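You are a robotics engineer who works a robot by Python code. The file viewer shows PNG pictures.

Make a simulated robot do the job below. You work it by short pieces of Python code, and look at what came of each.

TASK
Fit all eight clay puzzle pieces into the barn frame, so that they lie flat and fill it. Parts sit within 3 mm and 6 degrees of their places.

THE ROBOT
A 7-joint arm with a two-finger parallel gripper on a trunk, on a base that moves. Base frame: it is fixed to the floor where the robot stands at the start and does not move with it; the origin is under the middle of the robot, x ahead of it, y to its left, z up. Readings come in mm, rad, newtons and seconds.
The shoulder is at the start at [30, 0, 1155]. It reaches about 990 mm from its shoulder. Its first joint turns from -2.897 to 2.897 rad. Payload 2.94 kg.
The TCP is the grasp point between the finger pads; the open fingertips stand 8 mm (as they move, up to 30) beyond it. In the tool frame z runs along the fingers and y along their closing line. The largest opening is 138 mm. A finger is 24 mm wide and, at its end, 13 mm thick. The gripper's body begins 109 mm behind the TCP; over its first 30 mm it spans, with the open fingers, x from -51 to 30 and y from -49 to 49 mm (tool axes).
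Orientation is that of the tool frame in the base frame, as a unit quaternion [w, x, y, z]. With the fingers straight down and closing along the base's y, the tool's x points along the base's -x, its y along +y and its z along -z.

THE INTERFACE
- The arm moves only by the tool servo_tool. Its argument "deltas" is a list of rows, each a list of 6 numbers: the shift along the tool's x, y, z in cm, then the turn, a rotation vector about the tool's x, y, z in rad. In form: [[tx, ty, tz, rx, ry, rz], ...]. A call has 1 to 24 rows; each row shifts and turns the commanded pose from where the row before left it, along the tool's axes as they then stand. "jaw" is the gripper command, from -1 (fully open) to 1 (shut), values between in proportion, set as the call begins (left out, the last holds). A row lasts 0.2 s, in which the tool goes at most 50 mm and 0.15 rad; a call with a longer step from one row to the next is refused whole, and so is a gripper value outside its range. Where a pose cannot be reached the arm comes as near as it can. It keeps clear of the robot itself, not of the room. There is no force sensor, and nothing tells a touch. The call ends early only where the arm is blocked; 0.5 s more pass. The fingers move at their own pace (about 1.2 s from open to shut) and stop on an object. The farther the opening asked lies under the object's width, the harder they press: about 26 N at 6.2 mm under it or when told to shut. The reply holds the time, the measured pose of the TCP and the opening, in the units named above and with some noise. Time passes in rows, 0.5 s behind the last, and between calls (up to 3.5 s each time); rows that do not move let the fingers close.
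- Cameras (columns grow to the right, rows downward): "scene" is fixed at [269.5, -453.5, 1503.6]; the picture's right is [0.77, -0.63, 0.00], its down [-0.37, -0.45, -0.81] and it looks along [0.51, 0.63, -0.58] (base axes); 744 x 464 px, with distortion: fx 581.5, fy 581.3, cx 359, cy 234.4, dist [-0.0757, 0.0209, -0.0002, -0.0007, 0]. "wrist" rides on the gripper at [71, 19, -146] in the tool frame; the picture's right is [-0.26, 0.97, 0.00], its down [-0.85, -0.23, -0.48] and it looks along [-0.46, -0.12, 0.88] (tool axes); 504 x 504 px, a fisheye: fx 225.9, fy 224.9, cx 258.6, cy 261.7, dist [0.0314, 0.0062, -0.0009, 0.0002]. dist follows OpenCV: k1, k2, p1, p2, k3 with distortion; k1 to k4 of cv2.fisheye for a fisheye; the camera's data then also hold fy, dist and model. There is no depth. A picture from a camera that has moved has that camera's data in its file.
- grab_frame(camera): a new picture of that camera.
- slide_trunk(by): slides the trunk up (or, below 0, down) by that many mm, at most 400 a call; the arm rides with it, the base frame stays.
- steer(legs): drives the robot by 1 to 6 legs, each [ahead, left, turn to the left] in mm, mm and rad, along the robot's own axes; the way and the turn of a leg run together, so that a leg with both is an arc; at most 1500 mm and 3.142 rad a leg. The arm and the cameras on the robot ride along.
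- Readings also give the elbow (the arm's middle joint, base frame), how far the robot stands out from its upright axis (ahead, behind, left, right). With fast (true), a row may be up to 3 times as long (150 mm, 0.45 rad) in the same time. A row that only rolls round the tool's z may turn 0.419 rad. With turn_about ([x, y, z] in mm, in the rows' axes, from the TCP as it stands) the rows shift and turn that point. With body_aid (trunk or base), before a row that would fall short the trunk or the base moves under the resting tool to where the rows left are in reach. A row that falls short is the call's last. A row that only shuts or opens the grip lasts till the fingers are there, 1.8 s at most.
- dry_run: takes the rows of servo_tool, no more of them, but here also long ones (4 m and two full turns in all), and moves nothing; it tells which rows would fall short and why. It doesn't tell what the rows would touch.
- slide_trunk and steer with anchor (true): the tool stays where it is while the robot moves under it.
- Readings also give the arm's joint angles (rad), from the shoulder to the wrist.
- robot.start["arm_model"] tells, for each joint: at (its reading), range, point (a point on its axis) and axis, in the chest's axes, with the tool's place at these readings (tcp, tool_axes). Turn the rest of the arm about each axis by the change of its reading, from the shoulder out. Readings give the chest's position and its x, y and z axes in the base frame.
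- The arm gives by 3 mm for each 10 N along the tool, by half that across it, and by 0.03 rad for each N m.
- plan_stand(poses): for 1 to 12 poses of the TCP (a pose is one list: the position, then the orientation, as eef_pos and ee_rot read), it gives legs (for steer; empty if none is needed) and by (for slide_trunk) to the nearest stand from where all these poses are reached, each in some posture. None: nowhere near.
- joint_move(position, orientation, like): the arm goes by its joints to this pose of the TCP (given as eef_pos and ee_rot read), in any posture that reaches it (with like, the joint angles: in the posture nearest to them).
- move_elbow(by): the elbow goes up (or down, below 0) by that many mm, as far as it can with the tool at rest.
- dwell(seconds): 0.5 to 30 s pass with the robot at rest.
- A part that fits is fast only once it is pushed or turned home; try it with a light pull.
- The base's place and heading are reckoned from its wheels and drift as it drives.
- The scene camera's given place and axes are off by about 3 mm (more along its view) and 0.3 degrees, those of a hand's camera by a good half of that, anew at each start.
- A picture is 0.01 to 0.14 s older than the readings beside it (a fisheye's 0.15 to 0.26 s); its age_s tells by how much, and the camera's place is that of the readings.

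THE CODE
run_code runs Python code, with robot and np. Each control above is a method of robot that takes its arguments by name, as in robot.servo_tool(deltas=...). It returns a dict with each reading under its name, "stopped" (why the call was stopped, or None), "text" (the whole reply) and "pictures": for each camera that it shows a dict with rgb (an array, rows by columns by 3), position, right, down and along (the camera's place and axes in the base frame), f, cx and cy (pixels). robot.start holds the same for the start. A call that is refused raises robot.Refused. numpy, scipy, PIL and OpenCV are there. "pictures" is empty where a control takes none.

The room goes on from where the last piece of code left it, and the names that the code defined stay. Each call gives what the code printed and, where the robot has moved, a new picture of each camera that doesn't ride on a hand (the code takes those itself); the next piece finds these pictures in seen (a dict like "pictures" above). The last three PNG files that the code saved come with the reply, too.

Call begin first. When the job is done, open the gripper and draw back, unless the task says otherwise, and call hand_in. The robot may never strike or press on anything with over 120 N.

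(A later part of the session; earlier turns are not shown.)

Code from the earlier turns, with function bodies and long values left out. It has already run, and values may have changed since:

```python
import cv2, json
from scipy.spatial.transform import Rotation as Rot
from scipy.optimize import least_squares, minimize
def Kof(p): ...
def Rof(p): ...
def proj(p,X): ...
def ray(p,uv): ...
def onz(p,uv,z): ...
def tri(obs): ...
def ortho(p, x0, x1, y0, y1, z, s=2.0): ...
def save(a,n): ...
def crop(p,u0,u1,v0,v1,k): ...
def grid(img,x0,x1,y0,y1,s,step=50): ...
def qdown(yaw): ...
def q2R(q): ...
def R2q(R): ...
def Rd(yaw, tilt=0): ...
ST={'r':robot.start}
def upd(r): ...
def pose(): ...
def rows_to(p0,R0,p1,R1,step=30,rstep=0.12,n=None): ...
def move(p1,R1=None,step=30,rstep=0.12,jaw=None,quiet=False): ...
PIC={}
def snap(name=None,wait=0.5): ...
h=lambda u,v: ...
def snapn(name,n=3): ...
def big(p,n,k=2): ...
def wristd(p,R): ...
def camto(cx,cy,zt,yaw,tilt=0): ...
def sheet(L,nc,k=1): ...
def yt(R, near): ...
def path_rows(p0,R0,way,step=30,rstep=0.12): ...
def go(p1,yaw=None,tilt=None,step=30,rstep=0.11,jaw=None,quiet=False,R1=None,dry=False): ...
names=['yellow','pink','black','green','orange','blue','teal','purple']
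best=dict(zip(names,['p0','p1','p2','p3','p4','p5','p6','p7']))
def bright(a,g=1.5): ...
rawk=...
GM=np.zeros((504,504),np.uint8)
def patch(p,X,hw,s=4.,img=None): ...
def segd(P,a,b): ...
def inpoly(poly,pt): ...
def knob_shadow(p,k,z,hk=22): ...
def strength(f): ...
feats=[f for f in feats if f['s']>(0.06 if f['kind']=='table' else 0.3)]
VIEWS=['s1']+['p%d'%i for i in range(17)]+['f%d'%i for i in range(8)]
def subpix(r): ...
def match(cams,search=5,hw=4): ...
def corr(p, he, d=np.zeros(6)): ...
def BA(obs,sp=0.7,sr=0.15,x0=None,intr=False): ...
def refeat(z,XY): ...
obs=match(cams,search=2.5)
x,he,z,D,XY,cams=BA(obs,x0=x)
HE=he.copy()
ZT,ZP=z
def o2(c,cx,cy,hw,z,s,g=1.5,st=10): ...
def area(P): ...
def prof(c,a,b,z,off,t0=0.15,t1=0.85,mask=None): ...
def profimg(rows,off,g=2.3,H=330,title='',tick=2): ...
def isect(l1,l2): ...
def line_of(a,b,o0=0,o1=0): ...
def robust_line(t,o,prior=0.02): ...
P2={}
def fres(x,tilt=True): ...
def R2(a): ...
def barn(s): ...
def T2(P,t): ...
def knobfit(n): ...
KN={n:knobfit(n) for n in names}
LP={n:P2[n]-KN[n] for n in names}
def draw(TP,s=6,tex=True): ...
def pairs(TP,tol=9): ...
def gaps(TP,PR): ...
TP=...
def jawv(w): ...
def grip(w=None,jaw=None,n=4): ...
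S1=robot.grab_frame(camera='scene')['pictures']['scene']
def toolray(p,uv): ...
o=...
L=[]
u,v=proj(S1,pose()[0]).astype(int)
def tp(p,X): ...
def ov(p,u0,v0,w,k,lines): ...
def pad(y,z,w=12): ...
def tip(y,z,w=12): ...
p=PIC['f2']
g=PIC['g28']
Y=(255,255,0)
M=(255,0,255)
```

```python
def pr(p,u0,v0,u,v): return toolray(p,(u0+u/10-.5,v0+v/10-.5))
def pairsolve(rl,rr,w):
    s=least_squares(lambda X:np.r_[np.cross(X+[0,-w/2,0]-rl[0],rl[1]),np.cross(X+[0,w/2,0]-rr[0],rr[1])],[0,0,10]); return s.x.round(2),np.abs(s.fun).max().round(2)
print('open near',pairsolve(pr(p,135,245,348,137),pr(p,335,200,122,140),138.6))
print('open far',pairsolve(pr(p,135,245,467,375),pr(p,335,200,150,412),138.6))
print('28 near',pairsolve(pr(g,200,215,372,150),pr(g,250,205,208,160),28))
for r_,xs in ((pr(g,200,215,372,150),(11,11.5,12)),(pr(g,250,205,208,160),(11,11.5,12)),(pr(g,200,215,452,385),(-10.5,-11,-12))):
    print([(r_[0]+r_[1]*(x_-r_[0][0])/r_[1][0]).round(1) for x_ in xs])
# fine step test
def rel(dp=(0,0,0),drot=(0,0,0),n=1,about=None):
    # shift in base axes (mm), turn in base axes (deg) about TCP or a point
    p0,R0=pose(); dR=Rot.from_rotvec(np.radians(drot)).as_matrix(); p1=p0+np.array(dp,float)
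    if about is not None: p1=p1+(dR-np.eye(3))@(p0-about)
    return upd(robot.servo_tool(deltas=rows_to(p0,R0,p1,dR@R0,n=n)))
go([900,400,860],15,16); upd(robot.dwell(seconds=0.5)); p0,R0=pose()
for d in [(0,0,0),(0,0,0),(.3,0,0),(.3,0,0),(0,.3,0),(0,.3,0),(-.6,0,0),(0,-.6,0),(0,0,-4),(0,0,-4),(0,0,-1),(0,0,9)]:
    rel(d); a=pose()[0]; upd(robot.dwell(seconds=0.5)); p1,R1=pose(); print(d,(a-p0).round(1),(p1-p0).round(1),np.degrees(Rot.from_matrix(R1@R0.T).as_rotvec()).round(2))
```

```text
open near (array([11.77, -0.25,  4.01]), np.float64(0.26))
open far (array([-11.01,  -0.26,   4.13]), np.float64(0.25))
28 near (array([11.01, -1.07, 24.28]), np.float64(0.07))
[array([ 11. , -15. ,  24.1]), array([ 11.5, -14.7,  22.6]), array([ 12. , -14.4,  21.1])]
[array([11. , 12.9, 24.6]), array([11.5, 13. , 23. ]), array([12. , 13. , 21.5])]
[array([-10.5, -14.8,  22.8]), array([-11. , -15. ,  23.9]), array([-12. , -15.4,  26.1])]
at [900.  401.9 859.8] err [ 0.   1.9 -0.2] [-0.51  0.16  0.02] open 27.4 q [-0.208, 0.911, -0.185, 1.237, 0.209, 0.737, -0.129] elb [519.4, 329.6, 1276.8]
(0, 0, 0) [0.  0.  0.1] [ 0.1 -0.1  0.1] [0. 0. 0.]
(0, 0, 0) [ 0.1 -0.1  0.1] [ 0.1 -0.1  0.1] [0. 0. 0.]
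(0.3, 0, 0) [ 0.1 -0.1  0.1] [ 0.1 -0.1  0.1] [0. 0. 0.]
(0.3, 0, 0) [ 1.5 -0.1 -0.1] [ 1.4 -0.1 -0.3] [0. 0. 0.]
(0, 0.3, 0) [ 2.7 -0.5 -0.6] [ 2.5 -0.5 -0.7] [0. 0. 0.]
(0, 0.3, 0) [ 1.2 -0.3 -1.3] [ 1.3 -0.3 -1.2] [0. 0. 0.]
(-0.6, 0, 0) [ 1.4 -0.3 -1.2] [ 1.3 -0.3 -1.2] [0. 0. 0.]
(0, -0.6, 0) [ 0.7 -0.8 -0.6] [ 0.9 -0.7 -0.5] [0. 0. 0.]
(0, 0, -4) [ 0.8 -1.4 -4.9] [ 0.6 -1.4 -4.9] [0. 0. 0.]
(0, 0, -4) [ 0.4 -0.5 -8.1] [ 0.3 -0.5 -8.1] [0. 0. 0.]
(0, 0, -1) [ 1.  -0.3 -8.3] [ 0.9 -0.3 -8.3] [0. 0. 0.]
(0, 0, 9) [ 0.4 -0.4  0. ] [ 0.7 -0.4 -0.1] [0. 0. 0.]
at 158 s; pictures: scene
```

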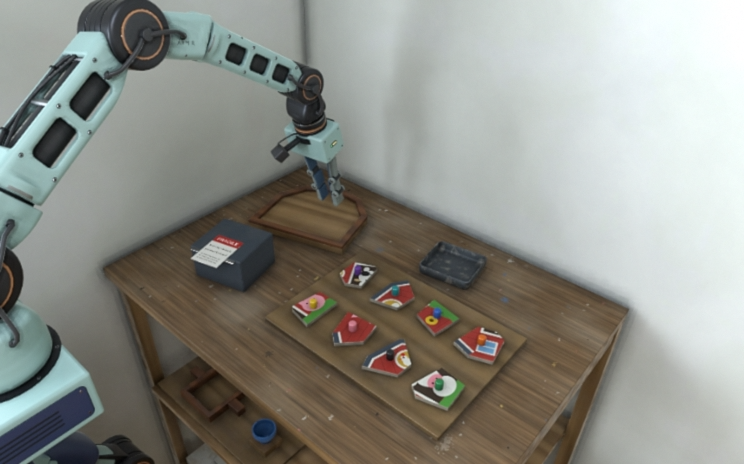

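```python
GM_OPEN=GM.copy()
GMC=np.zeros((504,504),np.uint8); cv2.circle(GMC,(259,262),253,255,-1)
cv2.fillPoly(GMC,[(np.array([(0,1500),(0,1300),(250,1110),(460,1090),(1010,1020),(1310,970),(1500,1220),(1500,1500)])/3).astype(np.int32)],0)
fing=np.array([(205,205),(280,185),(300,195),(400,150),(475,140),(490,180),(555,195),(565,285),(625,305),(630,400),(760,640),(790,800),(-60,800),(-20,700),(60,470),(62,410),(130,385),(125,290),(190,255)])/4+[170,180]
cv2.fillPoly(GMC,[fing.astype(np.int32)],0); GMC[:4]=0;GMC[:,:4]=0;GMC[:,-4:]=0
GM=GM_OPEN
for f in feats:
    hh=5 if f['kind']=='table' else 4
    f['t']=cv2.GaussianBlur(patch(cams[f['ref']],f['X'],hh)[0],(0,0),2); f['n']=sum(1 for o in obs if feats[o[0]] is f)
TF=[f for f in feats if f['kind']=='table' and f['n']>=3]
print(len(TF))
def patchm(p,X,hw,M,s=4.):
    n=int(round(hw*s)); g=np.arange(-n,n+1)/s
    A,B=np.meshgrid(X[0]+g,X[1]+g,indexing='ij')
    uv=proj(p,np.stack([A,B,np.full_like(A,X[2])],-1)).astype(np.float32)
    return cv2.remap(p['rgb'],uv[...,0],uv[...,1],cv2.INTER_CUBIC).astype(np.float32),cv2.remap(M,uv[...,0],uv[...,1],cv2.INTER_NEAREST)
def locate(p,M=None,F=None,verbose=False,sp=1.0,sr=0.1):
    M=GMC if M is None else M; F=TF if F is None else F; d=np.zeros(6)
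    for search in (4,1.5):
        c=corr(p,HE,d); X=[];U=[]
        for f in F:
            v=f['X']-c['position']
            if np.linalg.norm(v[:2])>1.5*abs(v[2]): continue
            im,m=patchm(c,f['X'],(f['t'].shape[0]-1)/8+search,M)
            if m.min()==0: continue
            s=subpix(cv2.matchTemplate(cv2.GaussianBlur(im,(0,0),2),f['t'],cv2.TM_CCOEFF_NORMED))
            if s is None or s[1]<0.85: continue
            X.append(f['X']); U.append(proj(c,f['X']+np.r_[s[0]/4,0]))
        X=np.array(X);U=np.array(U)
        s=least_squares(lambda d:np.r_[(proj(corr(p,HE,d),X)-U).ravel()/0.15,d[:3]/sp*0.7,d[3:]/sr*0.7],d,loss='soft_l1',f_scale=1.5); d=s.x
    c=corr(p,HE,d); c['d']=d; c['nf']=len(X); c['res']=np.median(np.linalg.norm(proj(c,X)-U,axis=1))
    if verbose: print('locate n',len(X),'res %.2f'%c['res'],'d',d.round(2))
    return c
def shot(n=1):
    return snapn('tmp',n)
def tcp_of(c): 
    Rt=Rof(c).T@RCT; return c['position']-Rt@TCT,Rt
c=corr(g,HE); TCT=np.mean([PIC[v]['Rt'].T@(corr(PIC[v],HE)['position']-PIC[v]['tcp']) for v in VIEWS],0); RCT=Rot.from_matrix([Rof(corr(PIC[v],HE))@PIC[v]['Rt'] for v in VIEWS]).mean().as_matrix()
print(TCT,np.std([PIC[v]['Rt'].T@(corr(PIC[v],HE)['position']-PIC[v]['tcp']) for v in VIEWS],0))
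p=shot(); c0=locate(p,verbose=True); t0,R0=tcp_of(c0); p0=pose()[0]
im=bright(p['rgb']); im[GMC==0]//=2; big({'rgb':im},'a.png')
for d in [(0,0,0),(.3,0,0),(.3,0,0),(0,.3,0),(0,.3,0),(-.6,0,0),(0,-.6,0),(0,0,-4),(0,0,-4),(0,0,-1),(0,0,9)]:
    rel(d); p=shot(); c=locate(p); t,R=tcp_of(c); print(d,'read',(pose()[0]-p0).round(1),'cam',(t-t0).round(2),np.degrees(Rot.from_matrix(R@R0.T).as_rotvec()).round(2),c['nf'],ST['r']['joint angles'],ST['r']['chest position'])
```

```text
62
[  68.91563132   19.24940305 -146.49579196] [0.89424176 0.69570052 0.82278149]
locate n 19 res 0.12 d [ 0.45 -0.33  0.13 -0.11  0.02  0.05]
(0, 0, 0) read [0. 0. 0.] cam [ 0.07  0.03 -0.03] [-0.02  0.03 -0.  ] 20 [-0.204, 0.909, -0.182, 1.241, 0.209, 0.731, -0.133] [202.8, 221.7, 1085.3]
(0.3, 0, 0) read [0. 0. 0.] cam [ 0.01 -0.02 -0.01] [ 0.  0. -0.] 19 [-0.204, 0.909, -0.182, 1.241, 0.209, 0.731, -0.133] [202.8, 221.7, 1085.3]
(0.3, 0, 0) read [ 1.6 -1.3  0.8] cam [ 1.53  0.09 -0.06] [ 0.01  0.04 -0.01] 18 [-0.202, 0.913, -0.182, 1.232, 0.209, 0.735, -0.131] [202.8, 221.7, 1085.3]
(0, 0.3, 0) read [ 1.6 -1.2  0.8] cam [ 1.52  0.13 -0.02] [-0.    0.05 -0.  ] 19 [-0.202, 0.913, -0.182, 1.232, 0.209, 0.735, -0.131] [202.8, 221.7, 1085.3]
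(0, 0.3, 0) read [ 1.6 -1.2  0.8] cam [ 1.51  0.13 -0.05] [-0.    0.05 -0.  ] 19 [-0.202, 0.913, -0.182, 1.232, 0.209, 0.735, -0.131] [202.8, 221.7, 1085.3]
(-0.6, 0, 0) read [ 0.  -0.4  0.2] cam [0.68 0.82 0.01] [0.01 0.01 0.01] 19 [-0.204, 0.911, -0.182, 1.236, 0.209, 0.735, -0.131] [202.8, 221.7, 1085.3]
(0, -0.6, 0) read [-0.5 -0.1  0.2] cam [0.01 0.01 0.03] [0. 0. 0.] 19 [-0.204, 0.909, -0.182, 1.241, 0.209, 0.731, -0.133] [202.8, 221.7, 1085.3]
(0, 0, -4) read [ 0.6  0.1 -4.5] cam [ 0.01 -0.01 -4.01] [0.01 0.01 0.01] 18 [-0.202, 0.915, -0.18, 1.243, 0.209, 0.724, -0.133] [202.8, 221.7, 1085.3]
(0, 0, -4) read [ 1.7 -0.3 -7.2] cam [ 0.48 -0.29 -7.99] [0.01 0.02 0.01] 16 [-0.201, 0.922, -0.18, 1.241, 0.211, 0.719, -0.134] [202.8, 221.7, 1085.3]
(0, 0, -1) read [ 0.3 -0.7 -9.3] cam [ 0.43 -0.31 -8.95] [0.01 0.   0.01] 17 [-0.201, 0.923, -0.178, 1.243, 0.211, 0.717, -0.134] [202.8, 221.7, 1085.3]
(0, 0, 9) read [ 0.8 -0.6 -0.9] cam [ 0.09 -0.45 -0.28] [ 0.    0.01 -0.  ] 19 [-0.216, 0.913, -0.208, 1.241, 0.239, 0.733, -0.15] [202.5, 221.6, 1086.8]
at 170 s; pictures: scene, a.png
```

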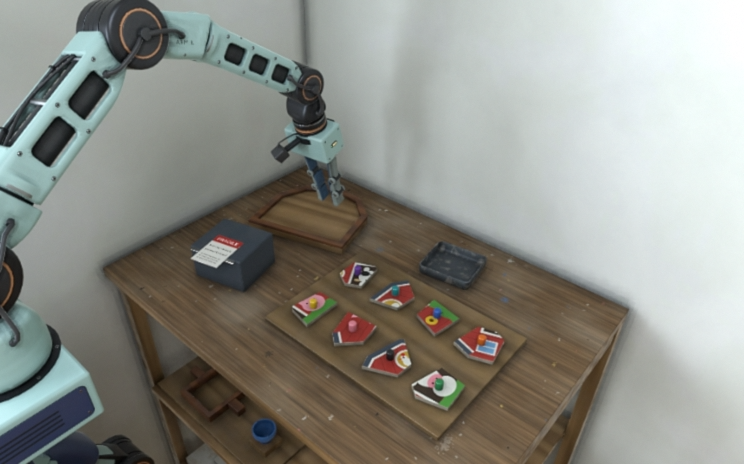

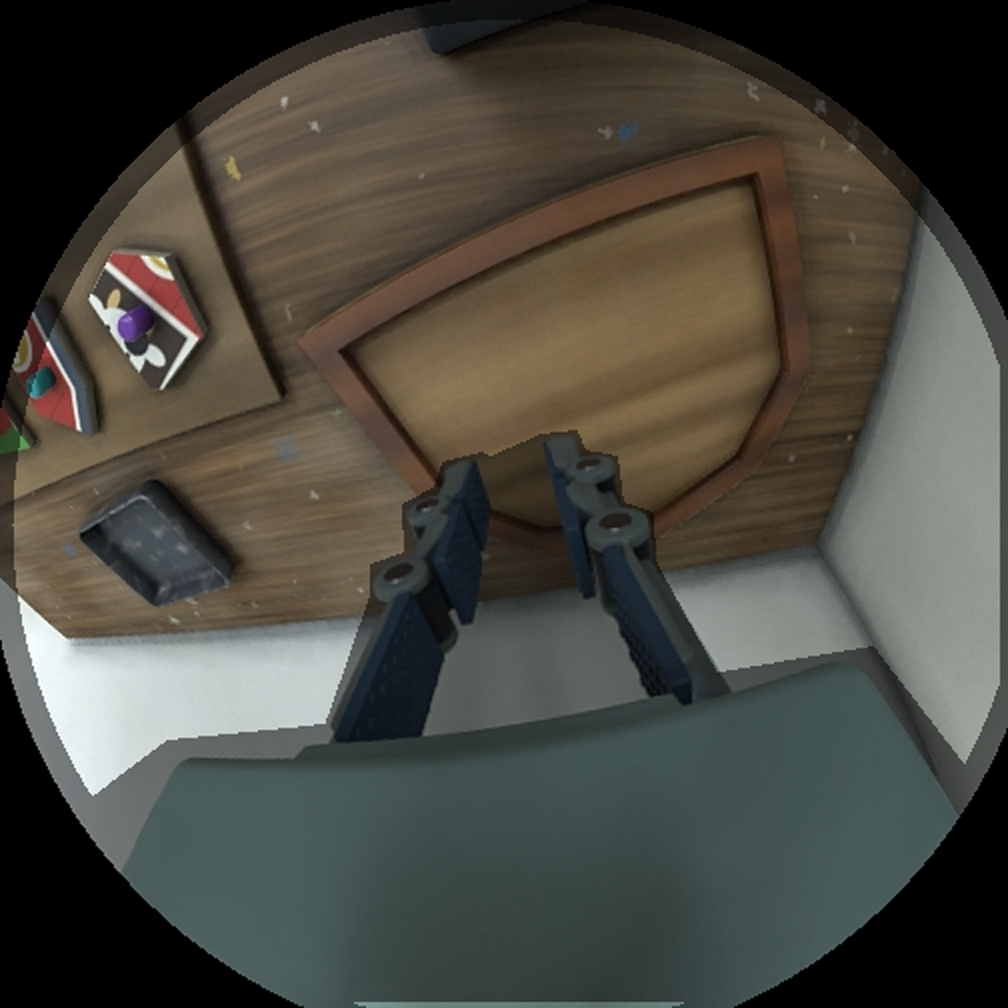

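```python
def meas():
    p=shot(); c=locate(p); return tcp_of(c)
t0,R0=meas(); cmd=np.zeros(3)
def stepm(d,n=1):
    global cmd
    rel(d,n=n); cmd=cmd+d; t,R=meas(); print(np.round(cmd,1),'cam',(t-t0).round(2),'e',(t-t0-cmd).round(2),np.degrees(Rot.from_matrix(R@R0.T).as_rotvec()).round(2),ST['r']['joint angles'])
for i in range(8): stepm(np.array([.25,0,0]))
for i in range(8): stepm(np.array([0,.25,0]))
for d in ([3,0,0],[-3,0,0],[-3,0,0],[3,0,0],[0,3,0],[0,-3,0],[0,0,3],[0,0,-3],[.3,0,3],[0,0,-3],[.3,0,3],[0,0,-3],[0,.3,3],[0,0,-3]): stepm(np.array(d,float))
```

```text
[0.2 0.  0. ] cam [ 0.01  0.01 -0.01] e [-0.24  0.01 -0.01] [-0.  0.  0.] [-0.216, 0.913, -0.208, 1.241, 0.239, 0.733, -0.15]
[0.5 0.  0. ] cam [ 0.   -0.01 -0.01] e [-0.5  -0.01 -0.01] [ 0.   -0.01 -0.  ] [-0.216, 0.913, -0.208, 1.241, 0.239, 0.733, -0.15]
[0.8 0.  0. ] cam [-0.01 -0.02 -0.01] e [-0.76 -0.02 -0.01] [ 0.01 -0.   -0.  ] [-0.216, 0.913, -0.208, 1.241, 0.239, 0.733, -0.15]
[1. 0. 0.] cam [ 0.72 -0.71 -0.04] e [-0.28 -0.71 -0.04] [ 0.01 -0.01 -0.01] [-0.215, 0.915, -0.206, 1.237, 0.239, 0.735, -0.152]
[1.2 0.  0. ] cam [ 0.76 -0.7  -0.01] e [-0.49 -0.7  -0.01] [ 0.02  0.   -0.01] [-0.215, 0.915, -0.206, 1.237, 0.239, 0.735, -0.152]
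[1.5 0.  0. ] cam [ 0.76 -0.64  0.02] e [-0.74 -0.64  0.02] [-0.01  0.   -0.  ] [-0.215, 0.915, -0.206, 1.237, 0.239, 0.735, -0.152]
[1.8 0.  0. ] cam [ 1.4   0.1  -0.07] e [-0.35  0.1  -0.07] [0. 0. 0.] [-0.216, 0.916, -0.208, 1.234, 0.239, 0.737, -0.15]
[2. 0. 0.] cam [1.5  0.11 0.02] e [-0.5   0.11  0.02] [0.   0.02 0.  ] [-0.215, 0.918, -0.208, 1.23, 0.239, 0.738, -0.152]
[2.  0.2 0. ] cam [ 1.89 -0.25  0.15] e [-0.11 -0.5   0.15] [ 0.03 -0.01 -0.  ] [-0.215, 0.916, -0.208, 1.232, 0.239, 0.738, -0.15]
[2.  0.5 0. ] cam [ 1.92 -0.21  0.12] e [-0.08 -0.71  0.12] [ 0.    0.02 -0.01] [-0.215, 0.916, -0.208, 1.232, 0.239, 0.738, -0.15]
[2.  0.8 0. ] cam [ 1.92 -0.21  0.11] e [-0.08 -0.96  0.11] [ 0.02  0.   -0.  ] [-0.215, 0.916, -0.208, 1.232, 0.239, 0.738, -0.15]
[2. 1. 0.] cam [ 1.94 -0.21  0.15] e [-0.06 -1.21  0.15] [ 0.02  0.03 -0.  ] [-0.215, 0.916, -0.208, 1.232, 0.239, 0.738, -0.15]
[2.  1.2 0. ] cam [2.5  0.52 0.08] e [ 0.5  -0.73  0.08] [ 0.03 -0.04  0.01] [-0.216, 0.92, -0.208, 1.227, 0.239, 0.74, -0.148]
[2.  1.5 0. ] cam [2.51 0.51 0.1 ] e [ 0.51 -0.99  0.1 ] [ 0.03 -0.05  0.01] [-0.216, 0.92, -0.208, 1.227, 0.239, 0.74, -0.148]
[2.  1.8 0. ] cam [1.77 1.15 0.12] e [-0.23 -0.6   0.12] [ 0.    0.01 -0.  ] [-0.218, 0.918, -0.208, 1.23, 0.239, 0.738, -0.148]
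[2. 2. 0.] cam [1.83 1.13 0.11] e [-0.17 -0.87  0.11] [ 0.01  0.03 -0.01] [-0.218, 0.918, -0.208, 1.23, 0.239, 0.738, -0.148]
[5. 2. 0.] cam [4.53 1.39 0.08] e [-0.47 -0.61  0.08] [ 0.01 -0.03 -0.01] [-0.215, 0.925, -0.208, 1.215, 0.239, 0.745, -0.147]
[2. 2. 0.] cam [2.4  1.86 0.13] e [ 0.4  -0.14  0.13] [ 0.03 -0.02  0.  ] [-0.218, 0.92, -0.208, 1.225, 0.237, 0.74, -0.147]
[-1.  2.  0.] cam [-1.21  1.34 -0.12] e [-0.21 -0.66 -0.12] [-0.01  0.01 -0.01] [-0.22, 0.909, -0.206, 1.246, 0.237, 0.73, -0.148]
[2. 2. 0.] cam [2.06 1.58 0.09] e [ 0.06 -0.42  0.09] [ 0.04  0.   -0.  ] [-0.218, 0.918, -0.206, 1.229, 0.237, 0.74, -0.147]
[2. 5. 0.] cam [2.46 4.46 0.12] e [ 0.46 -0.54  0.12] [ 0.02 -0.02 -0.  ] [-0.222, 0.922, -0.208, 1.222, 0.237, 0.742, -0.141]
[2. 2. 0.] cam [2.   1.56 0.12] e [ 0.   -0.44  0.12] [ 0.03 -0.02 -0.  ] [-0.216, 0.918, -0.206, 1.229, 0.237, 0.74, -0.147]
[2. 2. 3.] cam [2.05 1.59 2.56] e [ 0.05 -0.41 -0.44] [0.02 0.01 0.  ] [-0.218, 0.915, -0.208, 1.227, 0.236, 0.744, -0.145]
[2. 2. 0.] cam [ 2.05  1.55 -0.07] e [ 0.05 -0.45 -0.07] [ 0.03 -0.01 -0.  ] [-0.216, 0.92, -0.206, 1.227, 0.237, 0.738, -0.147]
[2.3 2.  3. ] cam [2.09 1.6  3.02] e [-0.21 -0.4   0.02] [ 0.01 -0.02  0.01] [-0.216, 0.915, -0.206, 1.227, 0.236, 0.744, -0.145]
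[2.3 2.  0. ] cam [ 2.07  1.51 -0.05] e [-0.23 -0.49 -0.05] [ 0.04 -0.01 -0.  ] [-0.216, 0.92, -0.206, 1.227, 0.236, 0.738, -0.147]
[2.6 2.  3. ] cam [2.82 0.94 3.06] e [ 0.22 -1.06  0.06] [ 0.02 -0.06  0.  ] [-0.215, 0.916, -0.206, 1.223, 0.236, 0.745, -0.147]
[2.6 2.  0. ] cam [ 2.91  0.97 -0.  ] e [ 0.31 -1.03 -0.  ] [ 0.01 -0.01  0.01] [-0.215, 0.92, -0.204, 1.225, 0.236, 0.74, -0.147]
[2.6 2.3 3. ] cam [3.5  1.65 3.07] e [ 0.9  -0.65  0.07] [ 0.03 -0.04  0.  ] [-0.216, 0.918, -0.206, 1.218, 0.234, 0.749, -0.145]
[2.6 2.3 0. ] cam [3.11 1.85 0.43] e [ 0.51 -0.45  0.43] [ 0.01 -0.04 -0.01] [-0.216, 0.922, -0.204, 1.222, 0.236, 0.744, -0.145]
at 202 s; pictures: scene
```

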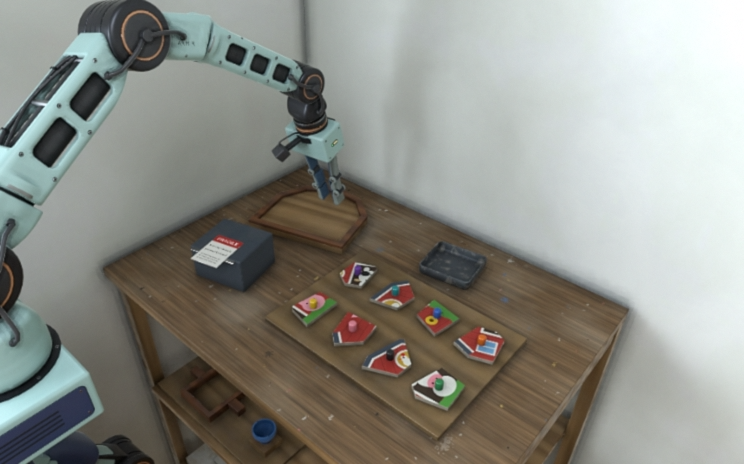

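```python
t0,R0=meas(); cr=np.zeros(3)
for d in [(0,0,.15)]*6+[(0,.15,0)]*5+[(.15,0,0)]*5:
    rel(drot=d); cr+=d; t,R=meas(); print(cr.round(2),'cam',np.degrees(Rot.from_matrix(R@R0.T).as_rotvec()).round(2),(t-t0).round(2))
for n in names:
    k=onz(cams[best[n]],rawk[n],ZP+9)[:2]; dk=k-KN[n]; KN[n]=k; LP[n]=P2[n]-k; TP[n]=np.r_[TP[n][:2]+R2(TP[n][2])@dk,TP[n][2]]
def M4(x,y,z,yaw):
    T=np.eye(4); T[:2,:2]=R2(yaw); T[:3,3]=x,y,z; return T
def ap(T,X): 
    X=np.asarray(X,float)
    if X.shape[-1]==2: X=np.concatenate([X,np.zeros(X.shape[:-1]+(1,))],-1)
    return X@T[:3,:3].T+T[:3,3]
def dT(T,d):
    U=T.copy(); U[:3,3]+=d[:3]; U[:3,:3]=Rot.from_rotvec(np.radians(d[3:])).as_matrix()@T[:3,:3]; return U
def desc(T): return 'xyz %s yaw %.2f tilt %s'%(T[:3,3].round(2),np.degrees(np.arctan2(T[1,0],T[0,0])),np.degrees(T[:2,2]).round(2))
PS=2.5; gg=np.arange(-54,54.01,1/PS); GA,GB=np.meshgrid(gg,gg,indexing='ij'); GP=np.stack([GA,GB],-1)
def sdist(P,Q): return np.min([d-Q@nn for nn,d in [line_of(P[e],P[(e+1)%len(P)]) for e in range(len(P))]],0)
def rect(c,T,M,n):
    uv=proj(c,ap(T,GP)).astype(np.float32)
    im=cv2.remap(c['rgb'],uv[...,0],uv[...,1],cv2.INTER_CUBIC).astype(np.float32); m=cv2.remap(M,uv[...,0],uv[...,1],cv2.INTER_NEAREST)>0
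    o=ap(np.linalg.inv(T),c['position']); tip=-o[:2]*16/(o[2]-16)
    return im,m&(segd(GP,np.zeros(2),tip)>9.3)&(SD[n]>1.3)
SD={n:sdist(LP[n],GP) for n in names}
TEX={n:rect(cams[best[n]],M4(*KN[n],ZP,0),GM_OPEN,n) for n in names}
def hp(im,m,s1=0.7,s2=3.0):
    a=np.log(im+25); w=m.astype(np.float32)[...,None]
    b=lambda s:cv2.GaussianBlur(a*w,(0,0),s*PS)/(cv2.GaussianBlur(w[...,0],(0,0),s*PS)[...,None]+1e-4)
    h_=b(s1)-b(s2); lum=h_.mean(2,keepdims=True); return h_-0.4*lum
def track(c,n,T,M=None,dof=(0,1,5),tex=None,prior=(2,2,0.7,0.7,0.7,3),verbose=True,coarse=True):
    M=GMC if M is None else M; t_im,t_m=TEX[n] if tex is None else tex; dof=list(dof); tot=np.zeros(6); pr_=np.array(prior,float)
    for s1,s2 in ([(2.0,6)]*4 if coarse else [])+[(0.8,3)]*6:
        im,m=rect(c,T,M,n); m=m&t_m; A=hp(im,m,s1,s2); B=hp(t_im,m,s1,s2)
        me=cv2.erode(m.astype(np.uint8),np.ones((3,3)))>0
        k=(A[me]*B[me]).sum()/(B[me]**2).sum(); ncc=(A[me]*B[me]).sum()/np.sqrt((A[me]**2).sum()*(B[me]**2).sum()); B=B*max(k,0.5)
        ga,gb=np.gradient((A+B)/2,1/PS,axis=(0,1)); ga=ga[me];gb=gb[me]; r=(A-B)[me]; Q=GP[me]
        # how the point of the present plane that a template point is seen at moves with the pose
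        o=ap(np.linalg.inv(T),c['position']); J=[]
        for j in dof:
            e=np.zeros(6); e[j]=0.01; Y=ap(np.linalg.inv(T)@dT(T,e),Q); Y=o+(Y-o)*(o[2]/(o[2]-Y[:,2]))[:,None]; f=(Y[:,:2]-Q)/0.01
            J.append((ga*f[:,:1]+gb*f[:,1:]).ravel())
        J=np.array(J).T; r=r.ravel(); sg=max(1.5*np.sqrt(np.mean(r**2)),1e-3); w=1/(1+(r/(2*sg))**2)/sg**2/40
        H=J.T@(J*w[:,None])+np.diag(1/pr_[dof]**2); d=np.zeros(6); d[dof]=-np.linalg.solve(H,J.T@(w*r)+tot[dof]/pr_[dof]**2)
        T=dT(T,d); tot+=d
    if verbose: print('track',n,desc(T),'d',tot.round(2),'ncc %.2f'%ncc,'sd',np.sqrt(np.diag(np.linalg.inv(H))).round(2),'last',np.abs(d).max().round(3))
    ST['ncc']=ncc
    return T
for n,v in (('pink','p9'),('pink','s1'),('pink','p16'),('teal','p1'),('green','p14'),('blue','p1'),('black','p8')):
    track(cams[v],n,M4(KN[n][0]+1.2,KN[n][1]-1,ZP,1.5),GM_OPEN); track(cams[v],n,M4(*KN[n],ZP,0),GM_OPEN,dof=range(6)); print(KN[n].round(2))
```

```text
[0.   0.   0.15] cam [ 0.   -0.   -0.01] [-0.01  0.    0.02]
[0.  0.  0.3] cam [ 0.01 -0.01 -0.01] [-0.03 -0.01  0.02]
[0.   0.   0.45] cam [0.01 0.01 0.49] [ 0.04 -0.01  0.05]
[0.  0.  0.6] cam [0.01 0.   0.48] [ 0.   -0.02  0.03]
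[0.   0.   0.75] cam [0.01 0.   0.48] [ 0.01 -0.04  0.03]
[0.  0.  0.9] cam [0.02 0.01 0.48] [ 0.02 -0.05  0.03]
[0.   0.15 0.9 ] cam [0.01 0.   0.48] [-0.01 -0.    0.  ]
[0.  0.3 0.9] cam [0.02 0.   0.48] [-0.   -0.03  0.04]
[0.   0.45 0.9 ] cam [0.01 0.01 0.48] [ 0.01 -0.03  0.02]
[0.  0.6 0.9] cam [0.33 0.39 1.  ] [0.02 0.07 0.02]
[0.   0.75 0.9 ] cam [-0.04  0.74  0.98] [0.18 0.05 0.12]
[0.15 0.75 0.9 ] cam [-0.05  0.75  0.98] [ 0.16 -0.06  0.03]
[0.3  0.75 0.9 ] cam [0.31 0.39 0.99] [0.09 0.04 0.12]
[0.45 0.75 0.9 ] cam [0.33 0.39 0.99] [0.08 0.01 0.08]
[0.6  0.75 0.9 ] cam [0.66 0.76 0.99] [ 0.08 -0.07  0.07]
[0.75 0.75 0.9 ] cam [0.67 0.74 1.  ] [ 0.08 -0.04  0.16]
track pink xyz [726.46 108.48 781.39] yaw -0.11 tilt [0. 0.] d [-1.34  1.02  0.    0.    0.   -1.61] ncc 0.98 sd [0.02 0.02 0.05] last 0.0
track pink xyz [726.48 108.41 781.22] yaw -0.13 tilt [ 0.64 -0.29] d [-0.12 -0.05 -0.17  0.29  0.64 -0.13] ncc 0.98 sd [0.11 0.06 0.22 0.3  0.16 0.06] last 0.001
[726.6  108.46]
track pink xyz [726.63 108.39 781.39] yaw -0.03 tilt [0. 0.] d [-1.17  0.93  0.    0.    0.   -1.53] ncc 0.99 sd [0.02 0.02 0.03] last 0.0
track pink xyz [726.61 108.38 781.38] yaw -0.15 tilt [ 0.38 -0.04] d [ 0.01 -0.08 -0.01  0.04  0.38 -0.15] ncc 0.99 sd [0.06 0.05 0.22 0.16 0.25 0.07] last 0.004
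[726.6  108.46]
track pink xyz [726.61 108.5  781.39] yaw 0.01 tilt [0. 0.] d [-1.19  1.04  0.    0.    0.   -1.49] ncc 0.99 sd [0.02 0.02 0.03] last 0.0
track pink xyz [726.66 108.54 781.46] yaw 0.15 tilt [0.71 0.66] d [ 0.06  0.08  0.07 -0.66  0.71  0.15] ncc 0.99 sd [0.02 0.05 0.22 0.34 0.31 0.07] last 0.003
[726.6  108.46]
track teal xyz [847.45 129.86 781.39] yaw -0.02 tilt [0. 0.] d [-1.31  1.02  0.    0.    0.   -1.52] ncc 0.99 sd [0.03 0.01 0.03] last 0.0
track teal xyz [847.48 129.86 781.36] yaw 0.02 tilt [ 0.17 -0.21] d [-0.08  0.02 -0.03  0.21  0.17  0.02] ncc 0.99 sd [0.14 0.04 0.24 0.21 0.17 0.05] last 0.003
[847.56 129.84]
track green xyz [748.92 -77.81 781.39] yaw 0.02 tilt [0. 0.] d [-1.18  1.    0.    0.    0.   -1.48] ncc 1.00 sd [0.01 0.01 0.02] last 0.0
track green xyz [748.92 -77.74 781.65] yaw -0.01 tilt [-0.3  -0.52] d [ 0.02  0.07  0.26  0.52 -0.3  -0.  ] ncc 1.00 sd [0.01 0.02 0.06 0.11 0.1  0.03] last 0.001
[748.9  -77.81]
track blue xyz [863.21  36.84 781.39] yaw -0.32 tilt [0. 0.] d [-1.36  0.79  0.    0.    0.   -1.82] ncc 0.93 sd [0.04 0.06 0.17] last 0.0
track blue xyz [863.13  36.86 781.51] yaw -0.48 tilt [0.08 0.27] d [-0.24 -0.19  0.12 -0.27  0.08 -0.48] ncc 0.93 sd [0.29 0.16 0.41 0.31 0.28 0.26] last 0.001
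[863.37  37.05]
track black xyz [731.97  17.46 781.39] yaw -0.07 tilt [0. 0.] d [-1.22  1.11  0.    0.    0.   -1.57] ncc 0.99 sd [0.02 0.01 0.03] last 0.0
track black xyz [731.92  17.43 781.23] yaw -0.12 tilt [ 0.23 -0.22] d [-0.07  0.08 -0.17  0.22  0.23 -0.12] ncc 0.99 sd [0.05 0.04 0.19 0.15 0.22 0.05] last 0.002
[731.99  17.35]
at 217 s; pictures: scene
```

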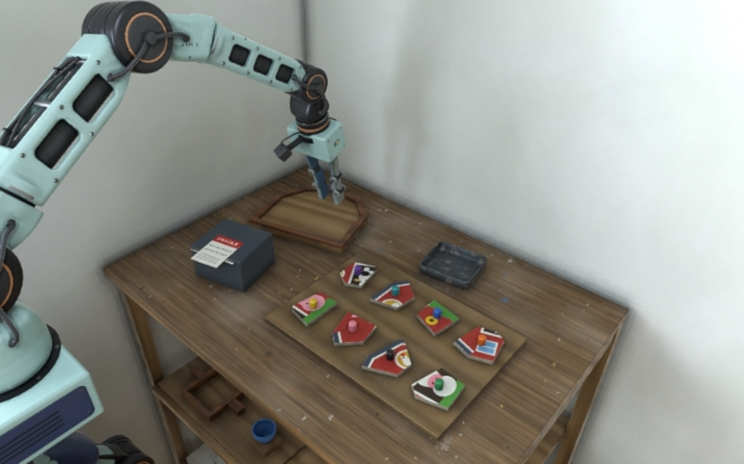

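```python
WORLD={n:M4(*KN[n],ZP,0) for n in names}   # present poses of the pieces
PLACED={}
TIPZ=23.5; YOFF=-0.9
def grasp_pose(T,yaw,tilt,clear=2.5):
    R=Rd(yaw,tilt); t=np.radians(abs(tilt)); htip=clear+11.5*np.sin(t); hc=(htip+15)/2
    back=(hc-htip)/np.cos(t); G=T[:3,3]+[0,0,hc]
    return G-R@np.array([0,YOFF,TIPZ-back]),R
def camT(c):
    T=np.eye(4); T[:3,:3]=Rof(c).T; T[:3,3]=c['position']; return T
def look(n=2,M=None,verbose=True):
    p=snapn('tmp',n); c=locate(p,M=M,verbose=verbose); ST['c']=c; return c
def nudge(c,p1,R1,n=None,rot=True):
    t,R=tcp_of(c); dp=np.array(p1)-t; dr=np.degrees(Rot.from_matrix(R1@R.T).as_rotvec())*rot
    if n is None: n=max(1,int(np.ceil(np.linalg.norm(dp)/6)))
    print('nudge',dp.round(2),dr.round(2)); return rel(dp,dr,n=n)
def outline(im,c,T,n,u0,v0,k,col=(0,255,255)):
    P=LP[n]; Q=np.vstack([np.linspace(P[e],P[(e+1)%len(P)],8) for e in range(len(P))])
    q=((proj(c,ap(T,Q))-[u0,v0]+.5)*k*16).astype(np.int32); cv2.polylines(im,[q],True,col,1,cv2.LINE_AA,shift=4)
def show(c,T,n,fn='a.png',w=90,k=6):
    u,v=proj(c,T[:3,3]).astype(int); u0,v0=max(u-w,0),max(v-w,0); im=bright(crop(c,u0,u+w,v0,v+w,k),1.6); outline(im,c,T,n,u0,v0,k); save(im,fn)
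def hover(n,yaw,tilt):
    pg,Rg=grasp_pose(WORLD[n],yaw,tilt); print('wrist',wristd(pg,Rg).round(),wristd(pg+[0,0,75],Rg).round())
    assert wristd(pg+[0,0,75],Rg)<700
    p=pose()[0]
    if p[2]<875: go([p[0],p[1],880],quiet=True)
    go([pg[0],pg[1],885],yaw,tilt,jaw=jawv(28)); go(pg+[0,0,26],yaw,tilt,step=15)
    c=look(); WORLD[n]=track(c,n,WORLD[n]); ST['g']=(n,yaw,tilt); return c
def down(clear=2.5):
    n,yaw,tilt=ST['g']; pg,Rg=grasp_pose(WORLD[n],yaw,tilt,clear)
    nudge(ST['c'],pg+[0,0,5],Rg); c=look(); WORLD[n]=track(c,n,WORLD[n]); pg,Rg=grasp_pose(WORLD[n],yaw,tilt,clear)
    nudge(c,pg,Rg); c=look(); WORLD[n]=track(c,n,WORLD[n]); t,R=tcp_of(c)
    print('off in tool axes',(R.T@(t-pg)).round(2),'rot',np.degrees(Rot.from_matrix(Rg.T@R).as_rotvec()).round(2)); return c
c=hover('blue',104,0); show(c,WORLD['blue'],'blue')
```

```text
wrist 658.0 662.0
at [860.1  37.5 886.5] err [-2.4  0.7  1.5] [ 0.12  0.34 -0.03] open 27.4 q [0.511, 0.991, 0.136, 0.96, -0.122, 1.201, -2.047] elb [534.6, 121.2, 1252.6]
at [863.6  35.4 832.5] err [ 1.1 -1.4 -0.9] [-0.48 -0.06 -0.35] open 27.4 q [0.508, 1.063, 0.129, 0.981, -0.133, 1.103, -2.039] elb [545.7, 118.3, 1230.7]
locate n 10 res 0.09 d [-0.87  0.31 -0.5   0.17 -0.11  0.01]
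track blue xyz [863.49  36.96 781.39] yaw 0.19 tilt [0. 0.] d [ 0.12 -0.09  0.    0.    0.    0.19] ncc 0.95 sd [0.11 0.07 0.29] last 0.001
at 224 s; pictures: scene, a.png
```

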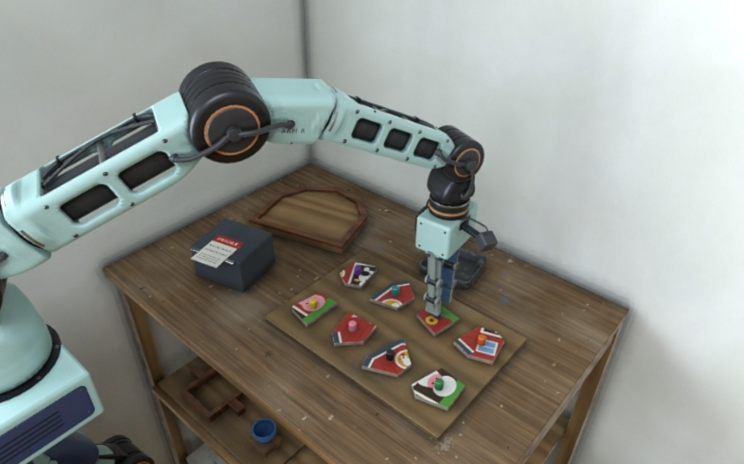

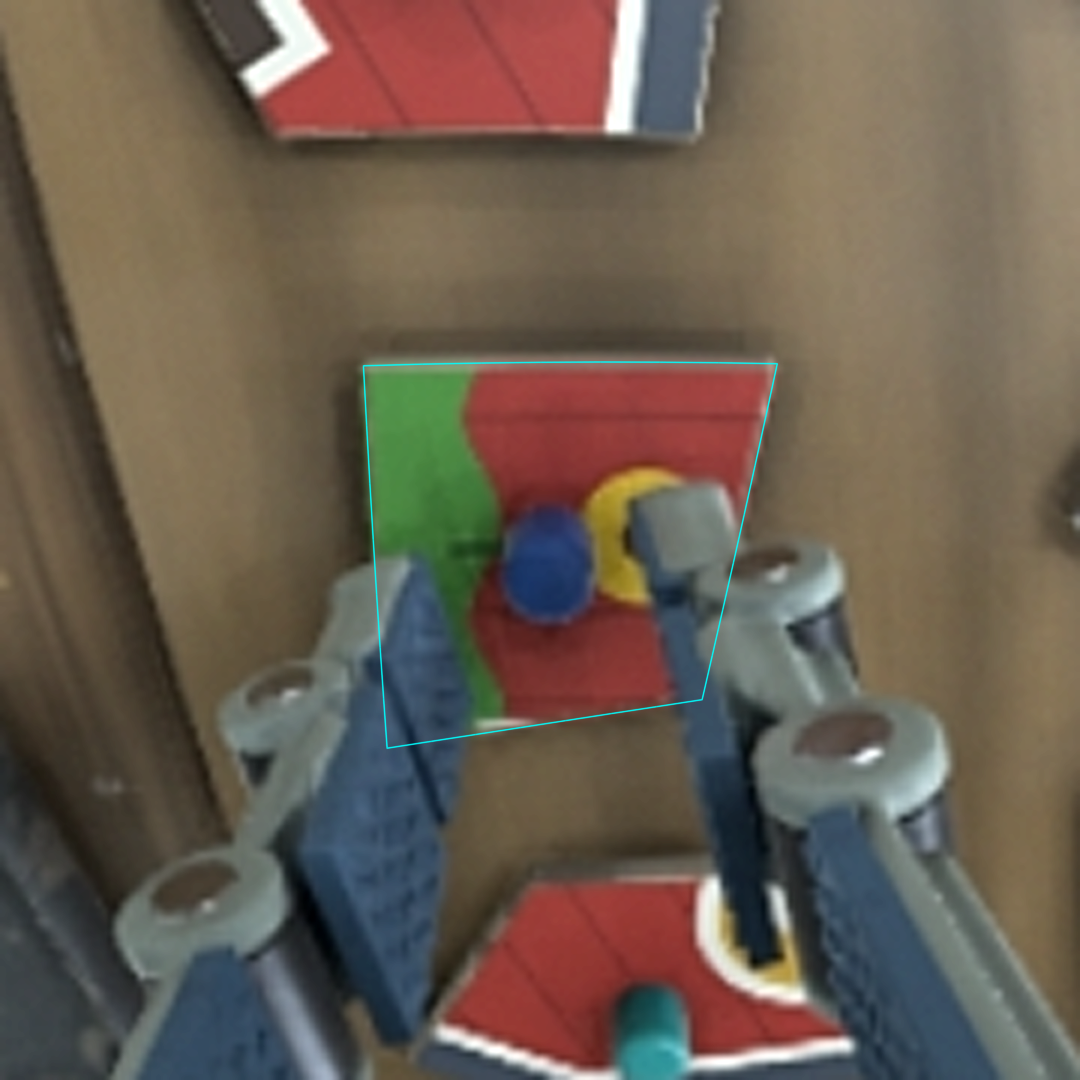

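```python
EO=np.arange(-3,2.01,0.1)
def edgepts(c,n,T,M):
    P=LP[n]; out=[]; o=ap(np.linalg.inv(T),c['position']); tip=-o[:2]*16/(o[2]-16); img=c['rgb'].astype(np.float32)
    for e in range(len(P)):
        a,b=P[e],P[(e+1)%len(P)]; L=np.linalg.norm(b-a); d=(b-a)/L; nn,_=line_of(a,b)
        for s in np.arange(4,L-3.9,2.0):
            q=a+d*s; Q=q+np.arange(-1.2,1.21,.4)[:,None,None]*d+EO[None,:,None]*nn
            if segd(q,np.zeros(2),tip)<12: continue
            uv=proj(c,ap(T,Q)).astype(np.float32)
            if cv2.remap(M,uv[...,0],uv[...,1],cv2.INTER_NEAREST).min()==0: continue
            im=cv2.remap(img,uv[...,0],uv[...,1],cv2.INTER_CUBIC); pf=im.mean(0); ci=pf[:10].mean(0)
            dv=pf[42:47].mean(0)-ci; ch=dv-dv.mean()
            if np.linalg.norm(ch)>18: ax=ch
            elif ci.mean()>110 and dv.mean()<-40: ax=dv
            else: continue
            if im[:,:10].std((0,1)).max()>0.12*np.linalg.norm(ax)+1.5: continue
            D=(pf-ci)@ax/(dv@ax); j=np.argmax(D>0.5)
            if j<12 or j>42: continue
            out.append((e,q+nn*(EO[j-1]+0.1*(0.5-D[j-1])/(D[j]-D[j-1])+(0.35 if ax is ch else 0.05))))
    return out
def track(c,n,T,M=None,dof=(0,1,5),tex=None,prior=(2,2,0.7,0.7,0.7,3),verbose=True,coarse=True,edges=True):
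    M=GMC if M is None else M; t_im,t_m=TEX[n] if tex is None else tex; dof=list(dof); tot=np.zeros(6); pr_=np.array(prior,float); P=LP[n]; ne=0
    LN=[line_of(P[e],P[(e+1)%len(P)]) for e in range(len(P))]
    for it,(s1,s2) in enumerate(([(2.0,6)]*4 if coarse else [])[::1]+[(0.8,3)]*7):
        im,m=rect(c,T,M,n); m=m&t_m; A=hp(im,m,s1,s2); B=hp(t_im,m,s1,s2)
        me=cv2.erode(m.astype(np.uint8),np.ones((3,3)))>0
        k=(A[me]*B[me]).sum()/(B[me]**2).sum(); ncc=(A[me]*B[me]).sum()/np.sqrt((A[me]**2).sum()*(B[me]**2).sum()); B=B*max(k,0.5)
        ga,gb=np.gradient((A+B)/2,1/PS,axis=(0,1)); ga=ga[me];gb=gb[me]; r=(A-B)[me]; Q=GP[me]
        o=ap(np.linalg.inv(T),c['position'])
        def flow(Q,j):
            e=np.zeros(6); e[j]=0.01; Y=ap(np.linalg.inv(T)@dT(T,e),Q); Y=o+(Y-o)*(o[2]/(o[2]-Y[:,2]))[:,None]; return (Y[:,:2]-Q)/0.01
        J=np.array([(ga*f[:,:1]+gb*f[:,1:]).ravel() for f in [flow(Q,j) for j in dof]]).T
        r=r.ravel(); sg=max(1.5*np.sqrt(np.mean(r**2)),1e-3); w=1/(1+(r/(2*sg))**2)/sg**2/40
        H=J.T@(J*w[:,None])+np.diag(1/pr_[dof]**2); g_=J.T@(w*r)+tot[dof]/pr_[dof]**2; Htex=H.copy()
        if edges and s1<1 and it>=(6 if coarse else 2):
            E=edgepts(c,n,T,M); ne=len(E); eo=[]
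            for e in range(len(P)):
                q=np.array([x[1] for x in E if x[0]==e])
                if len(q)<3: continue
                nn,dd=LN[e]; re=dd-q@nn; Je=np.array([flow(q,j)@nn for j in dof]).T; eo.append((e,len(q),round(-np.median(re),2)))
                ww=1/(1+((re-np.median(re))/0.3)**2); C=np.diag(0.15**2/ww)+0.25**2; Wm=np.linalg.inv(C)
                H=H+Je.T@Wm@Je; g_=g_+Je.T@Wm@re
        d=np.zeros(6); d[dof]=-np.linalg.solve(H,g_); T=dT(T,d); tot+=d
    if verbose: print('track',n,desc(T),'d',tot.round(2),'ncc %.2f'%ncc,'sd',np.sqrt(np.diag(np.linalg.inv(H))).round(2),'edges',[(a,b,float(c_)) for a,b,c_ in eo] if ne else None)
    ST['ncc']=ncc
    return T
for n,v in (('pink','p9'),('pink','s1'),('blue','p5'),('blue','p1'),('blue','p8'),('black','p8'),('yellow','p9')):
    track(cams[v],n,M4(KN[n][0]+1.2,KN[n][1]-1,ZP,1.5),GM_OPEN); print(KN[n].round(2))
WORLD['blue']=track(c,'blue',WORLD['blue'])
c=down(); show(c,WORLD['blue'],'blue')
```

```text
track pink xyz [726.46 108.48 781.39] yaw -0.09 tilt [0. 0.] d [-1.34  1.02  0.    0.    0.   -1.59] ncc 0.98 sd [0.02 0.02 0.04] edges [(0, 6, -0.39), (1, 17, -0.09), (2, 16, -0.26), (3, 22, -0.02), (4, 26, -0.19)]
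[726.6  108.46]
track pink xyz [726.63 108.39 781.39] yaw -0.03 tilt [0. 0.] d [-1.17  0.93  0.    0.    0.   -1.53] ncc 0.99 sd [0.01 0.02 0.03] edges [(0, 5, -0.37), (1, 19, -0.37), (2, 16, -0.36), (3, 22, -0.25), (4, 26, -0.16)]
[726.6  108.46]
track blue xyz [863.37  37.05 781.39] yaw 0.00 tilt [0. 0.] d [-1.2  1.   0.   0.   0.  -1.5] ncc 1.00 sd [0. 0. 0.] edges [(0, 24, -0.21), (1, 25, -0.26), (2, 29, 0.06), (3, 19, -0.06)]
[863.37  37.05]
track blue xyz [863.22  36.92 781.39] yaw -0.00 tilt [0. 0.] d [-1.36  0.87  0.    0.    0.   -1.5 ] ncc 0.93 sd [0.04 0.04 0.05] edges [(0, 25, -0.23), (1, 25, -0.27), (2, 29, -0.05), (3, 19, -0.07)]
[863.37  37.05]
track blue xyz [863.37  36.93 781.39] yaw -0.03 tilt [0. 0.] d [-1.2   0.88  0.    0.    0.   -1.53] ncc 0.98 sd [0.02 0.02 0.05] edges [(0, 25, -0.21), (1, 25, -0.29), (2, 29, 0.08), (3, 19, -0.09)]
[863.37  37.05]
track black xyz [731.96  17.46 781.39] yaw -0.06 tilt [0. 0.] d [-1.22  1.11  0.    0.    0.   -1.56] ncc 0.99 sd [0.02 0.01 0.03] edges [(0, 4, -0.26), (2, 22, -0.15), (3, 8, -0.22), (4, 17, -0.04)]
[731.99  17.35]
track yellow xyz [708.49 198.98 781.39] yaw -0.03 tilt [0. 0.] d [-1.24  0.91  0.    0.    0.   -1.53] ncc 0.99 sd [0.01 0.02 0.04] edges [(1, 5, -0.16), (2, 36, -0.24), (3, 16, -0.22), (4, 23, 0.1)]
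[708.53 199.07]
track blue xyz [863.54  36.96 781.39] yaw 0.07 tilt [0. 0.] d [ 0.05 -0.    0.    0.    0.   -0.12] ncc 0.95 sd [0.05 0.06 0.1 ] edges [(0, 7, -0.23), (1, 25, -0.41), (2, 12, 0.02)]
nudge [ -0.75   0.57 -20.72] [0.55 0.09 0.29]
locate n 7 res 0.10 d [-0.45 -0.12  0.78  0.11  0.05  0.04]
track blue xyz [863.74  36.97 781.39] yaw -0.05 tilt [0. 0.] d [ 0.2   0.02  0.    0.    0.   -0.12] ncc 0.95 sd [0.06 0.08 0.11] edges [(0, 6, -0.31), (1, 25, -0.35), (2, 8, 0.06)]
nudge [-0.2  -0.15 -5.25] [-0.27 -0.08 -0.21]
locate n 7 res 0.09 d [-1.98  0.66 -0.58  0.2   0.06  0.04]
track blue xyz [863.86  36.93 781.39] yaw -0.02 tilt [0. 0.] d [ 0.12 -0.04  0.    0.    0.    0.03] ncc 0.95 sd [0.06 0.08 0.1 ] edges [(0, 6, -0.28), (1, 25, -0.33), (2, 9, -0.02)]
off in tool axes [-0.25 -0.26 -0.59] rot [ 0.19  0.2  -0.23]
at 228 s; pictures: scene, a.png
```

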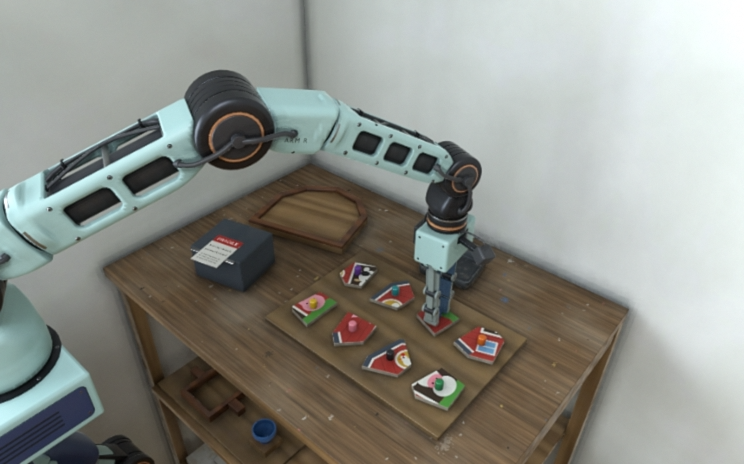

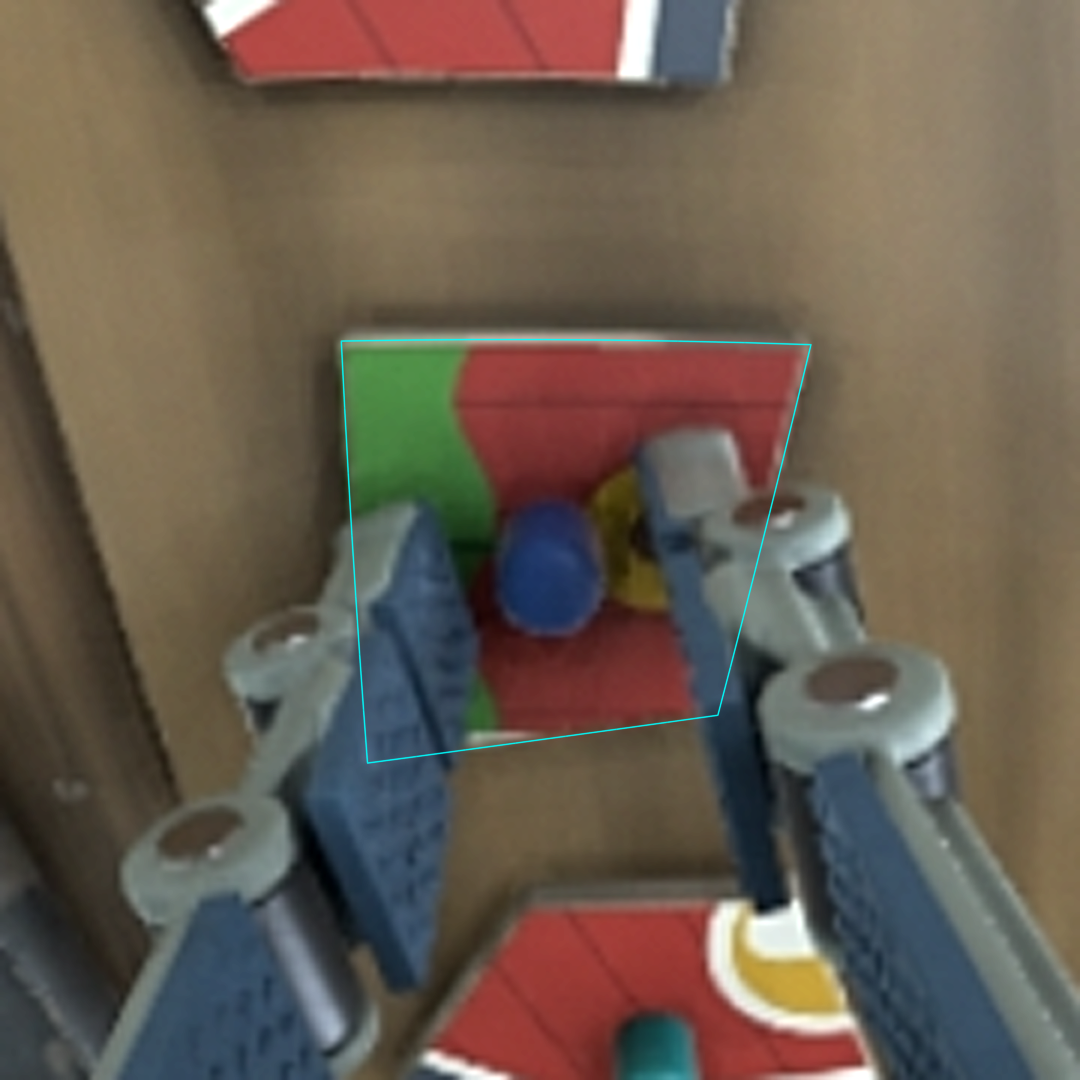

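```python
ONB=set(names)
def Fset(): return TF+[f for f in feats if f['kind'] in ONB and f['n']>=3]
def look(n=2,M=None,verbose=True):
    p=snapn('tmp',n); c=locate(p,M=M,F=Fset(),verbose=verbose); ST['c']=c; return c
HELD={}
def close(w=10.0):
    n=ST['g'][0]; ONB.discard(n)
    grip(17,n=2); grip(w,n=4); c=look(3); WORLD[n]=track(c,n,WORLD[n]); track(c,n,WORLD[n],dof=range(6),coarse=False)
    HELD.update(n=n,CT=np.linalg.inv(camT(c))@WORLD[n],tex=rect(c,WORLD[n],GMC,n),c0=c); HELD['CT0']=HELD['CT'].copy(); return c
def held(c,verbose=True):
    n=HELD['n']; T0=camT(c)@HELD['CT0']
    T=track(c,n,camT(c)@HELD['CT'],dof=range(6),tex=HELD['tex'],prior=(1,1,1,1,1,2),verbose=False,coarse=True,edges=False)
    HELD['CT']=np.linalg.inv(camT(c))@T
    sl=np.r_[T[:3,3]-T0[:3,3],np.degrees(Rot.from_matrix(T[:3,:3]@T0[:3,:3].T).as_rotvec())]; HELD['slip']=sl
    if verbose: print('held',desc(T),'slip',sl.round(2),'ncc %.2f'%ST['ncc'],'open',ST['r']['opening'])
    WORLD[n]=T; return T
c=close(); 
rel((0,0,4),n=2); rel((0,0,16),n=3); c=look(); T=held(c); show(c,T,'blue')
```

```text
opening 16.4 [862.8, 37.0, 807.6]
opening 13.9 [862.8, 36.9, 807.6]
locate n 29 res 0.16 d [-0.49 -0.63 -0.23 -0.08 -0.08  0.05]
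track blue xyz [863.02  36.87 781.39] yaw 0.00 tilt [0. 0.] d [-0.83 -0.07  0.    0.    0.    0.02] ncc 0.97 sd [0.06 0.07 0.1 ] edges [(0, 6, -0.14), (1, 25, -0.2), (2, 8, 0.07)]
track blue xyz [863.07  36.94 781.1 ] yaw -0.07 tilt [-0.27  0.07] d [ 0.04  0.08 -0.3  -0.07 -0.27 -0.07] ncc 0.97 sd [0.08 0.18 0.54 0.66 0.61 0.18] edges [(0, 6, -0.06), (1, 25, -0.19), (2, 8, 0.07)]
locate n 32 res 0.14 d [ 0.15 -0.54 -0.85 -0.06 -0.08  0.02]
held xyz [862.83  36.78 801.07] yaw -0.03 tilt [-0.17  0.21] slip [-0.01 -0.08  0.29 -0.14 -0.17 -0.05] ncc 0.99 open 13.9
at 235 s; pictures: scene, a.png
```

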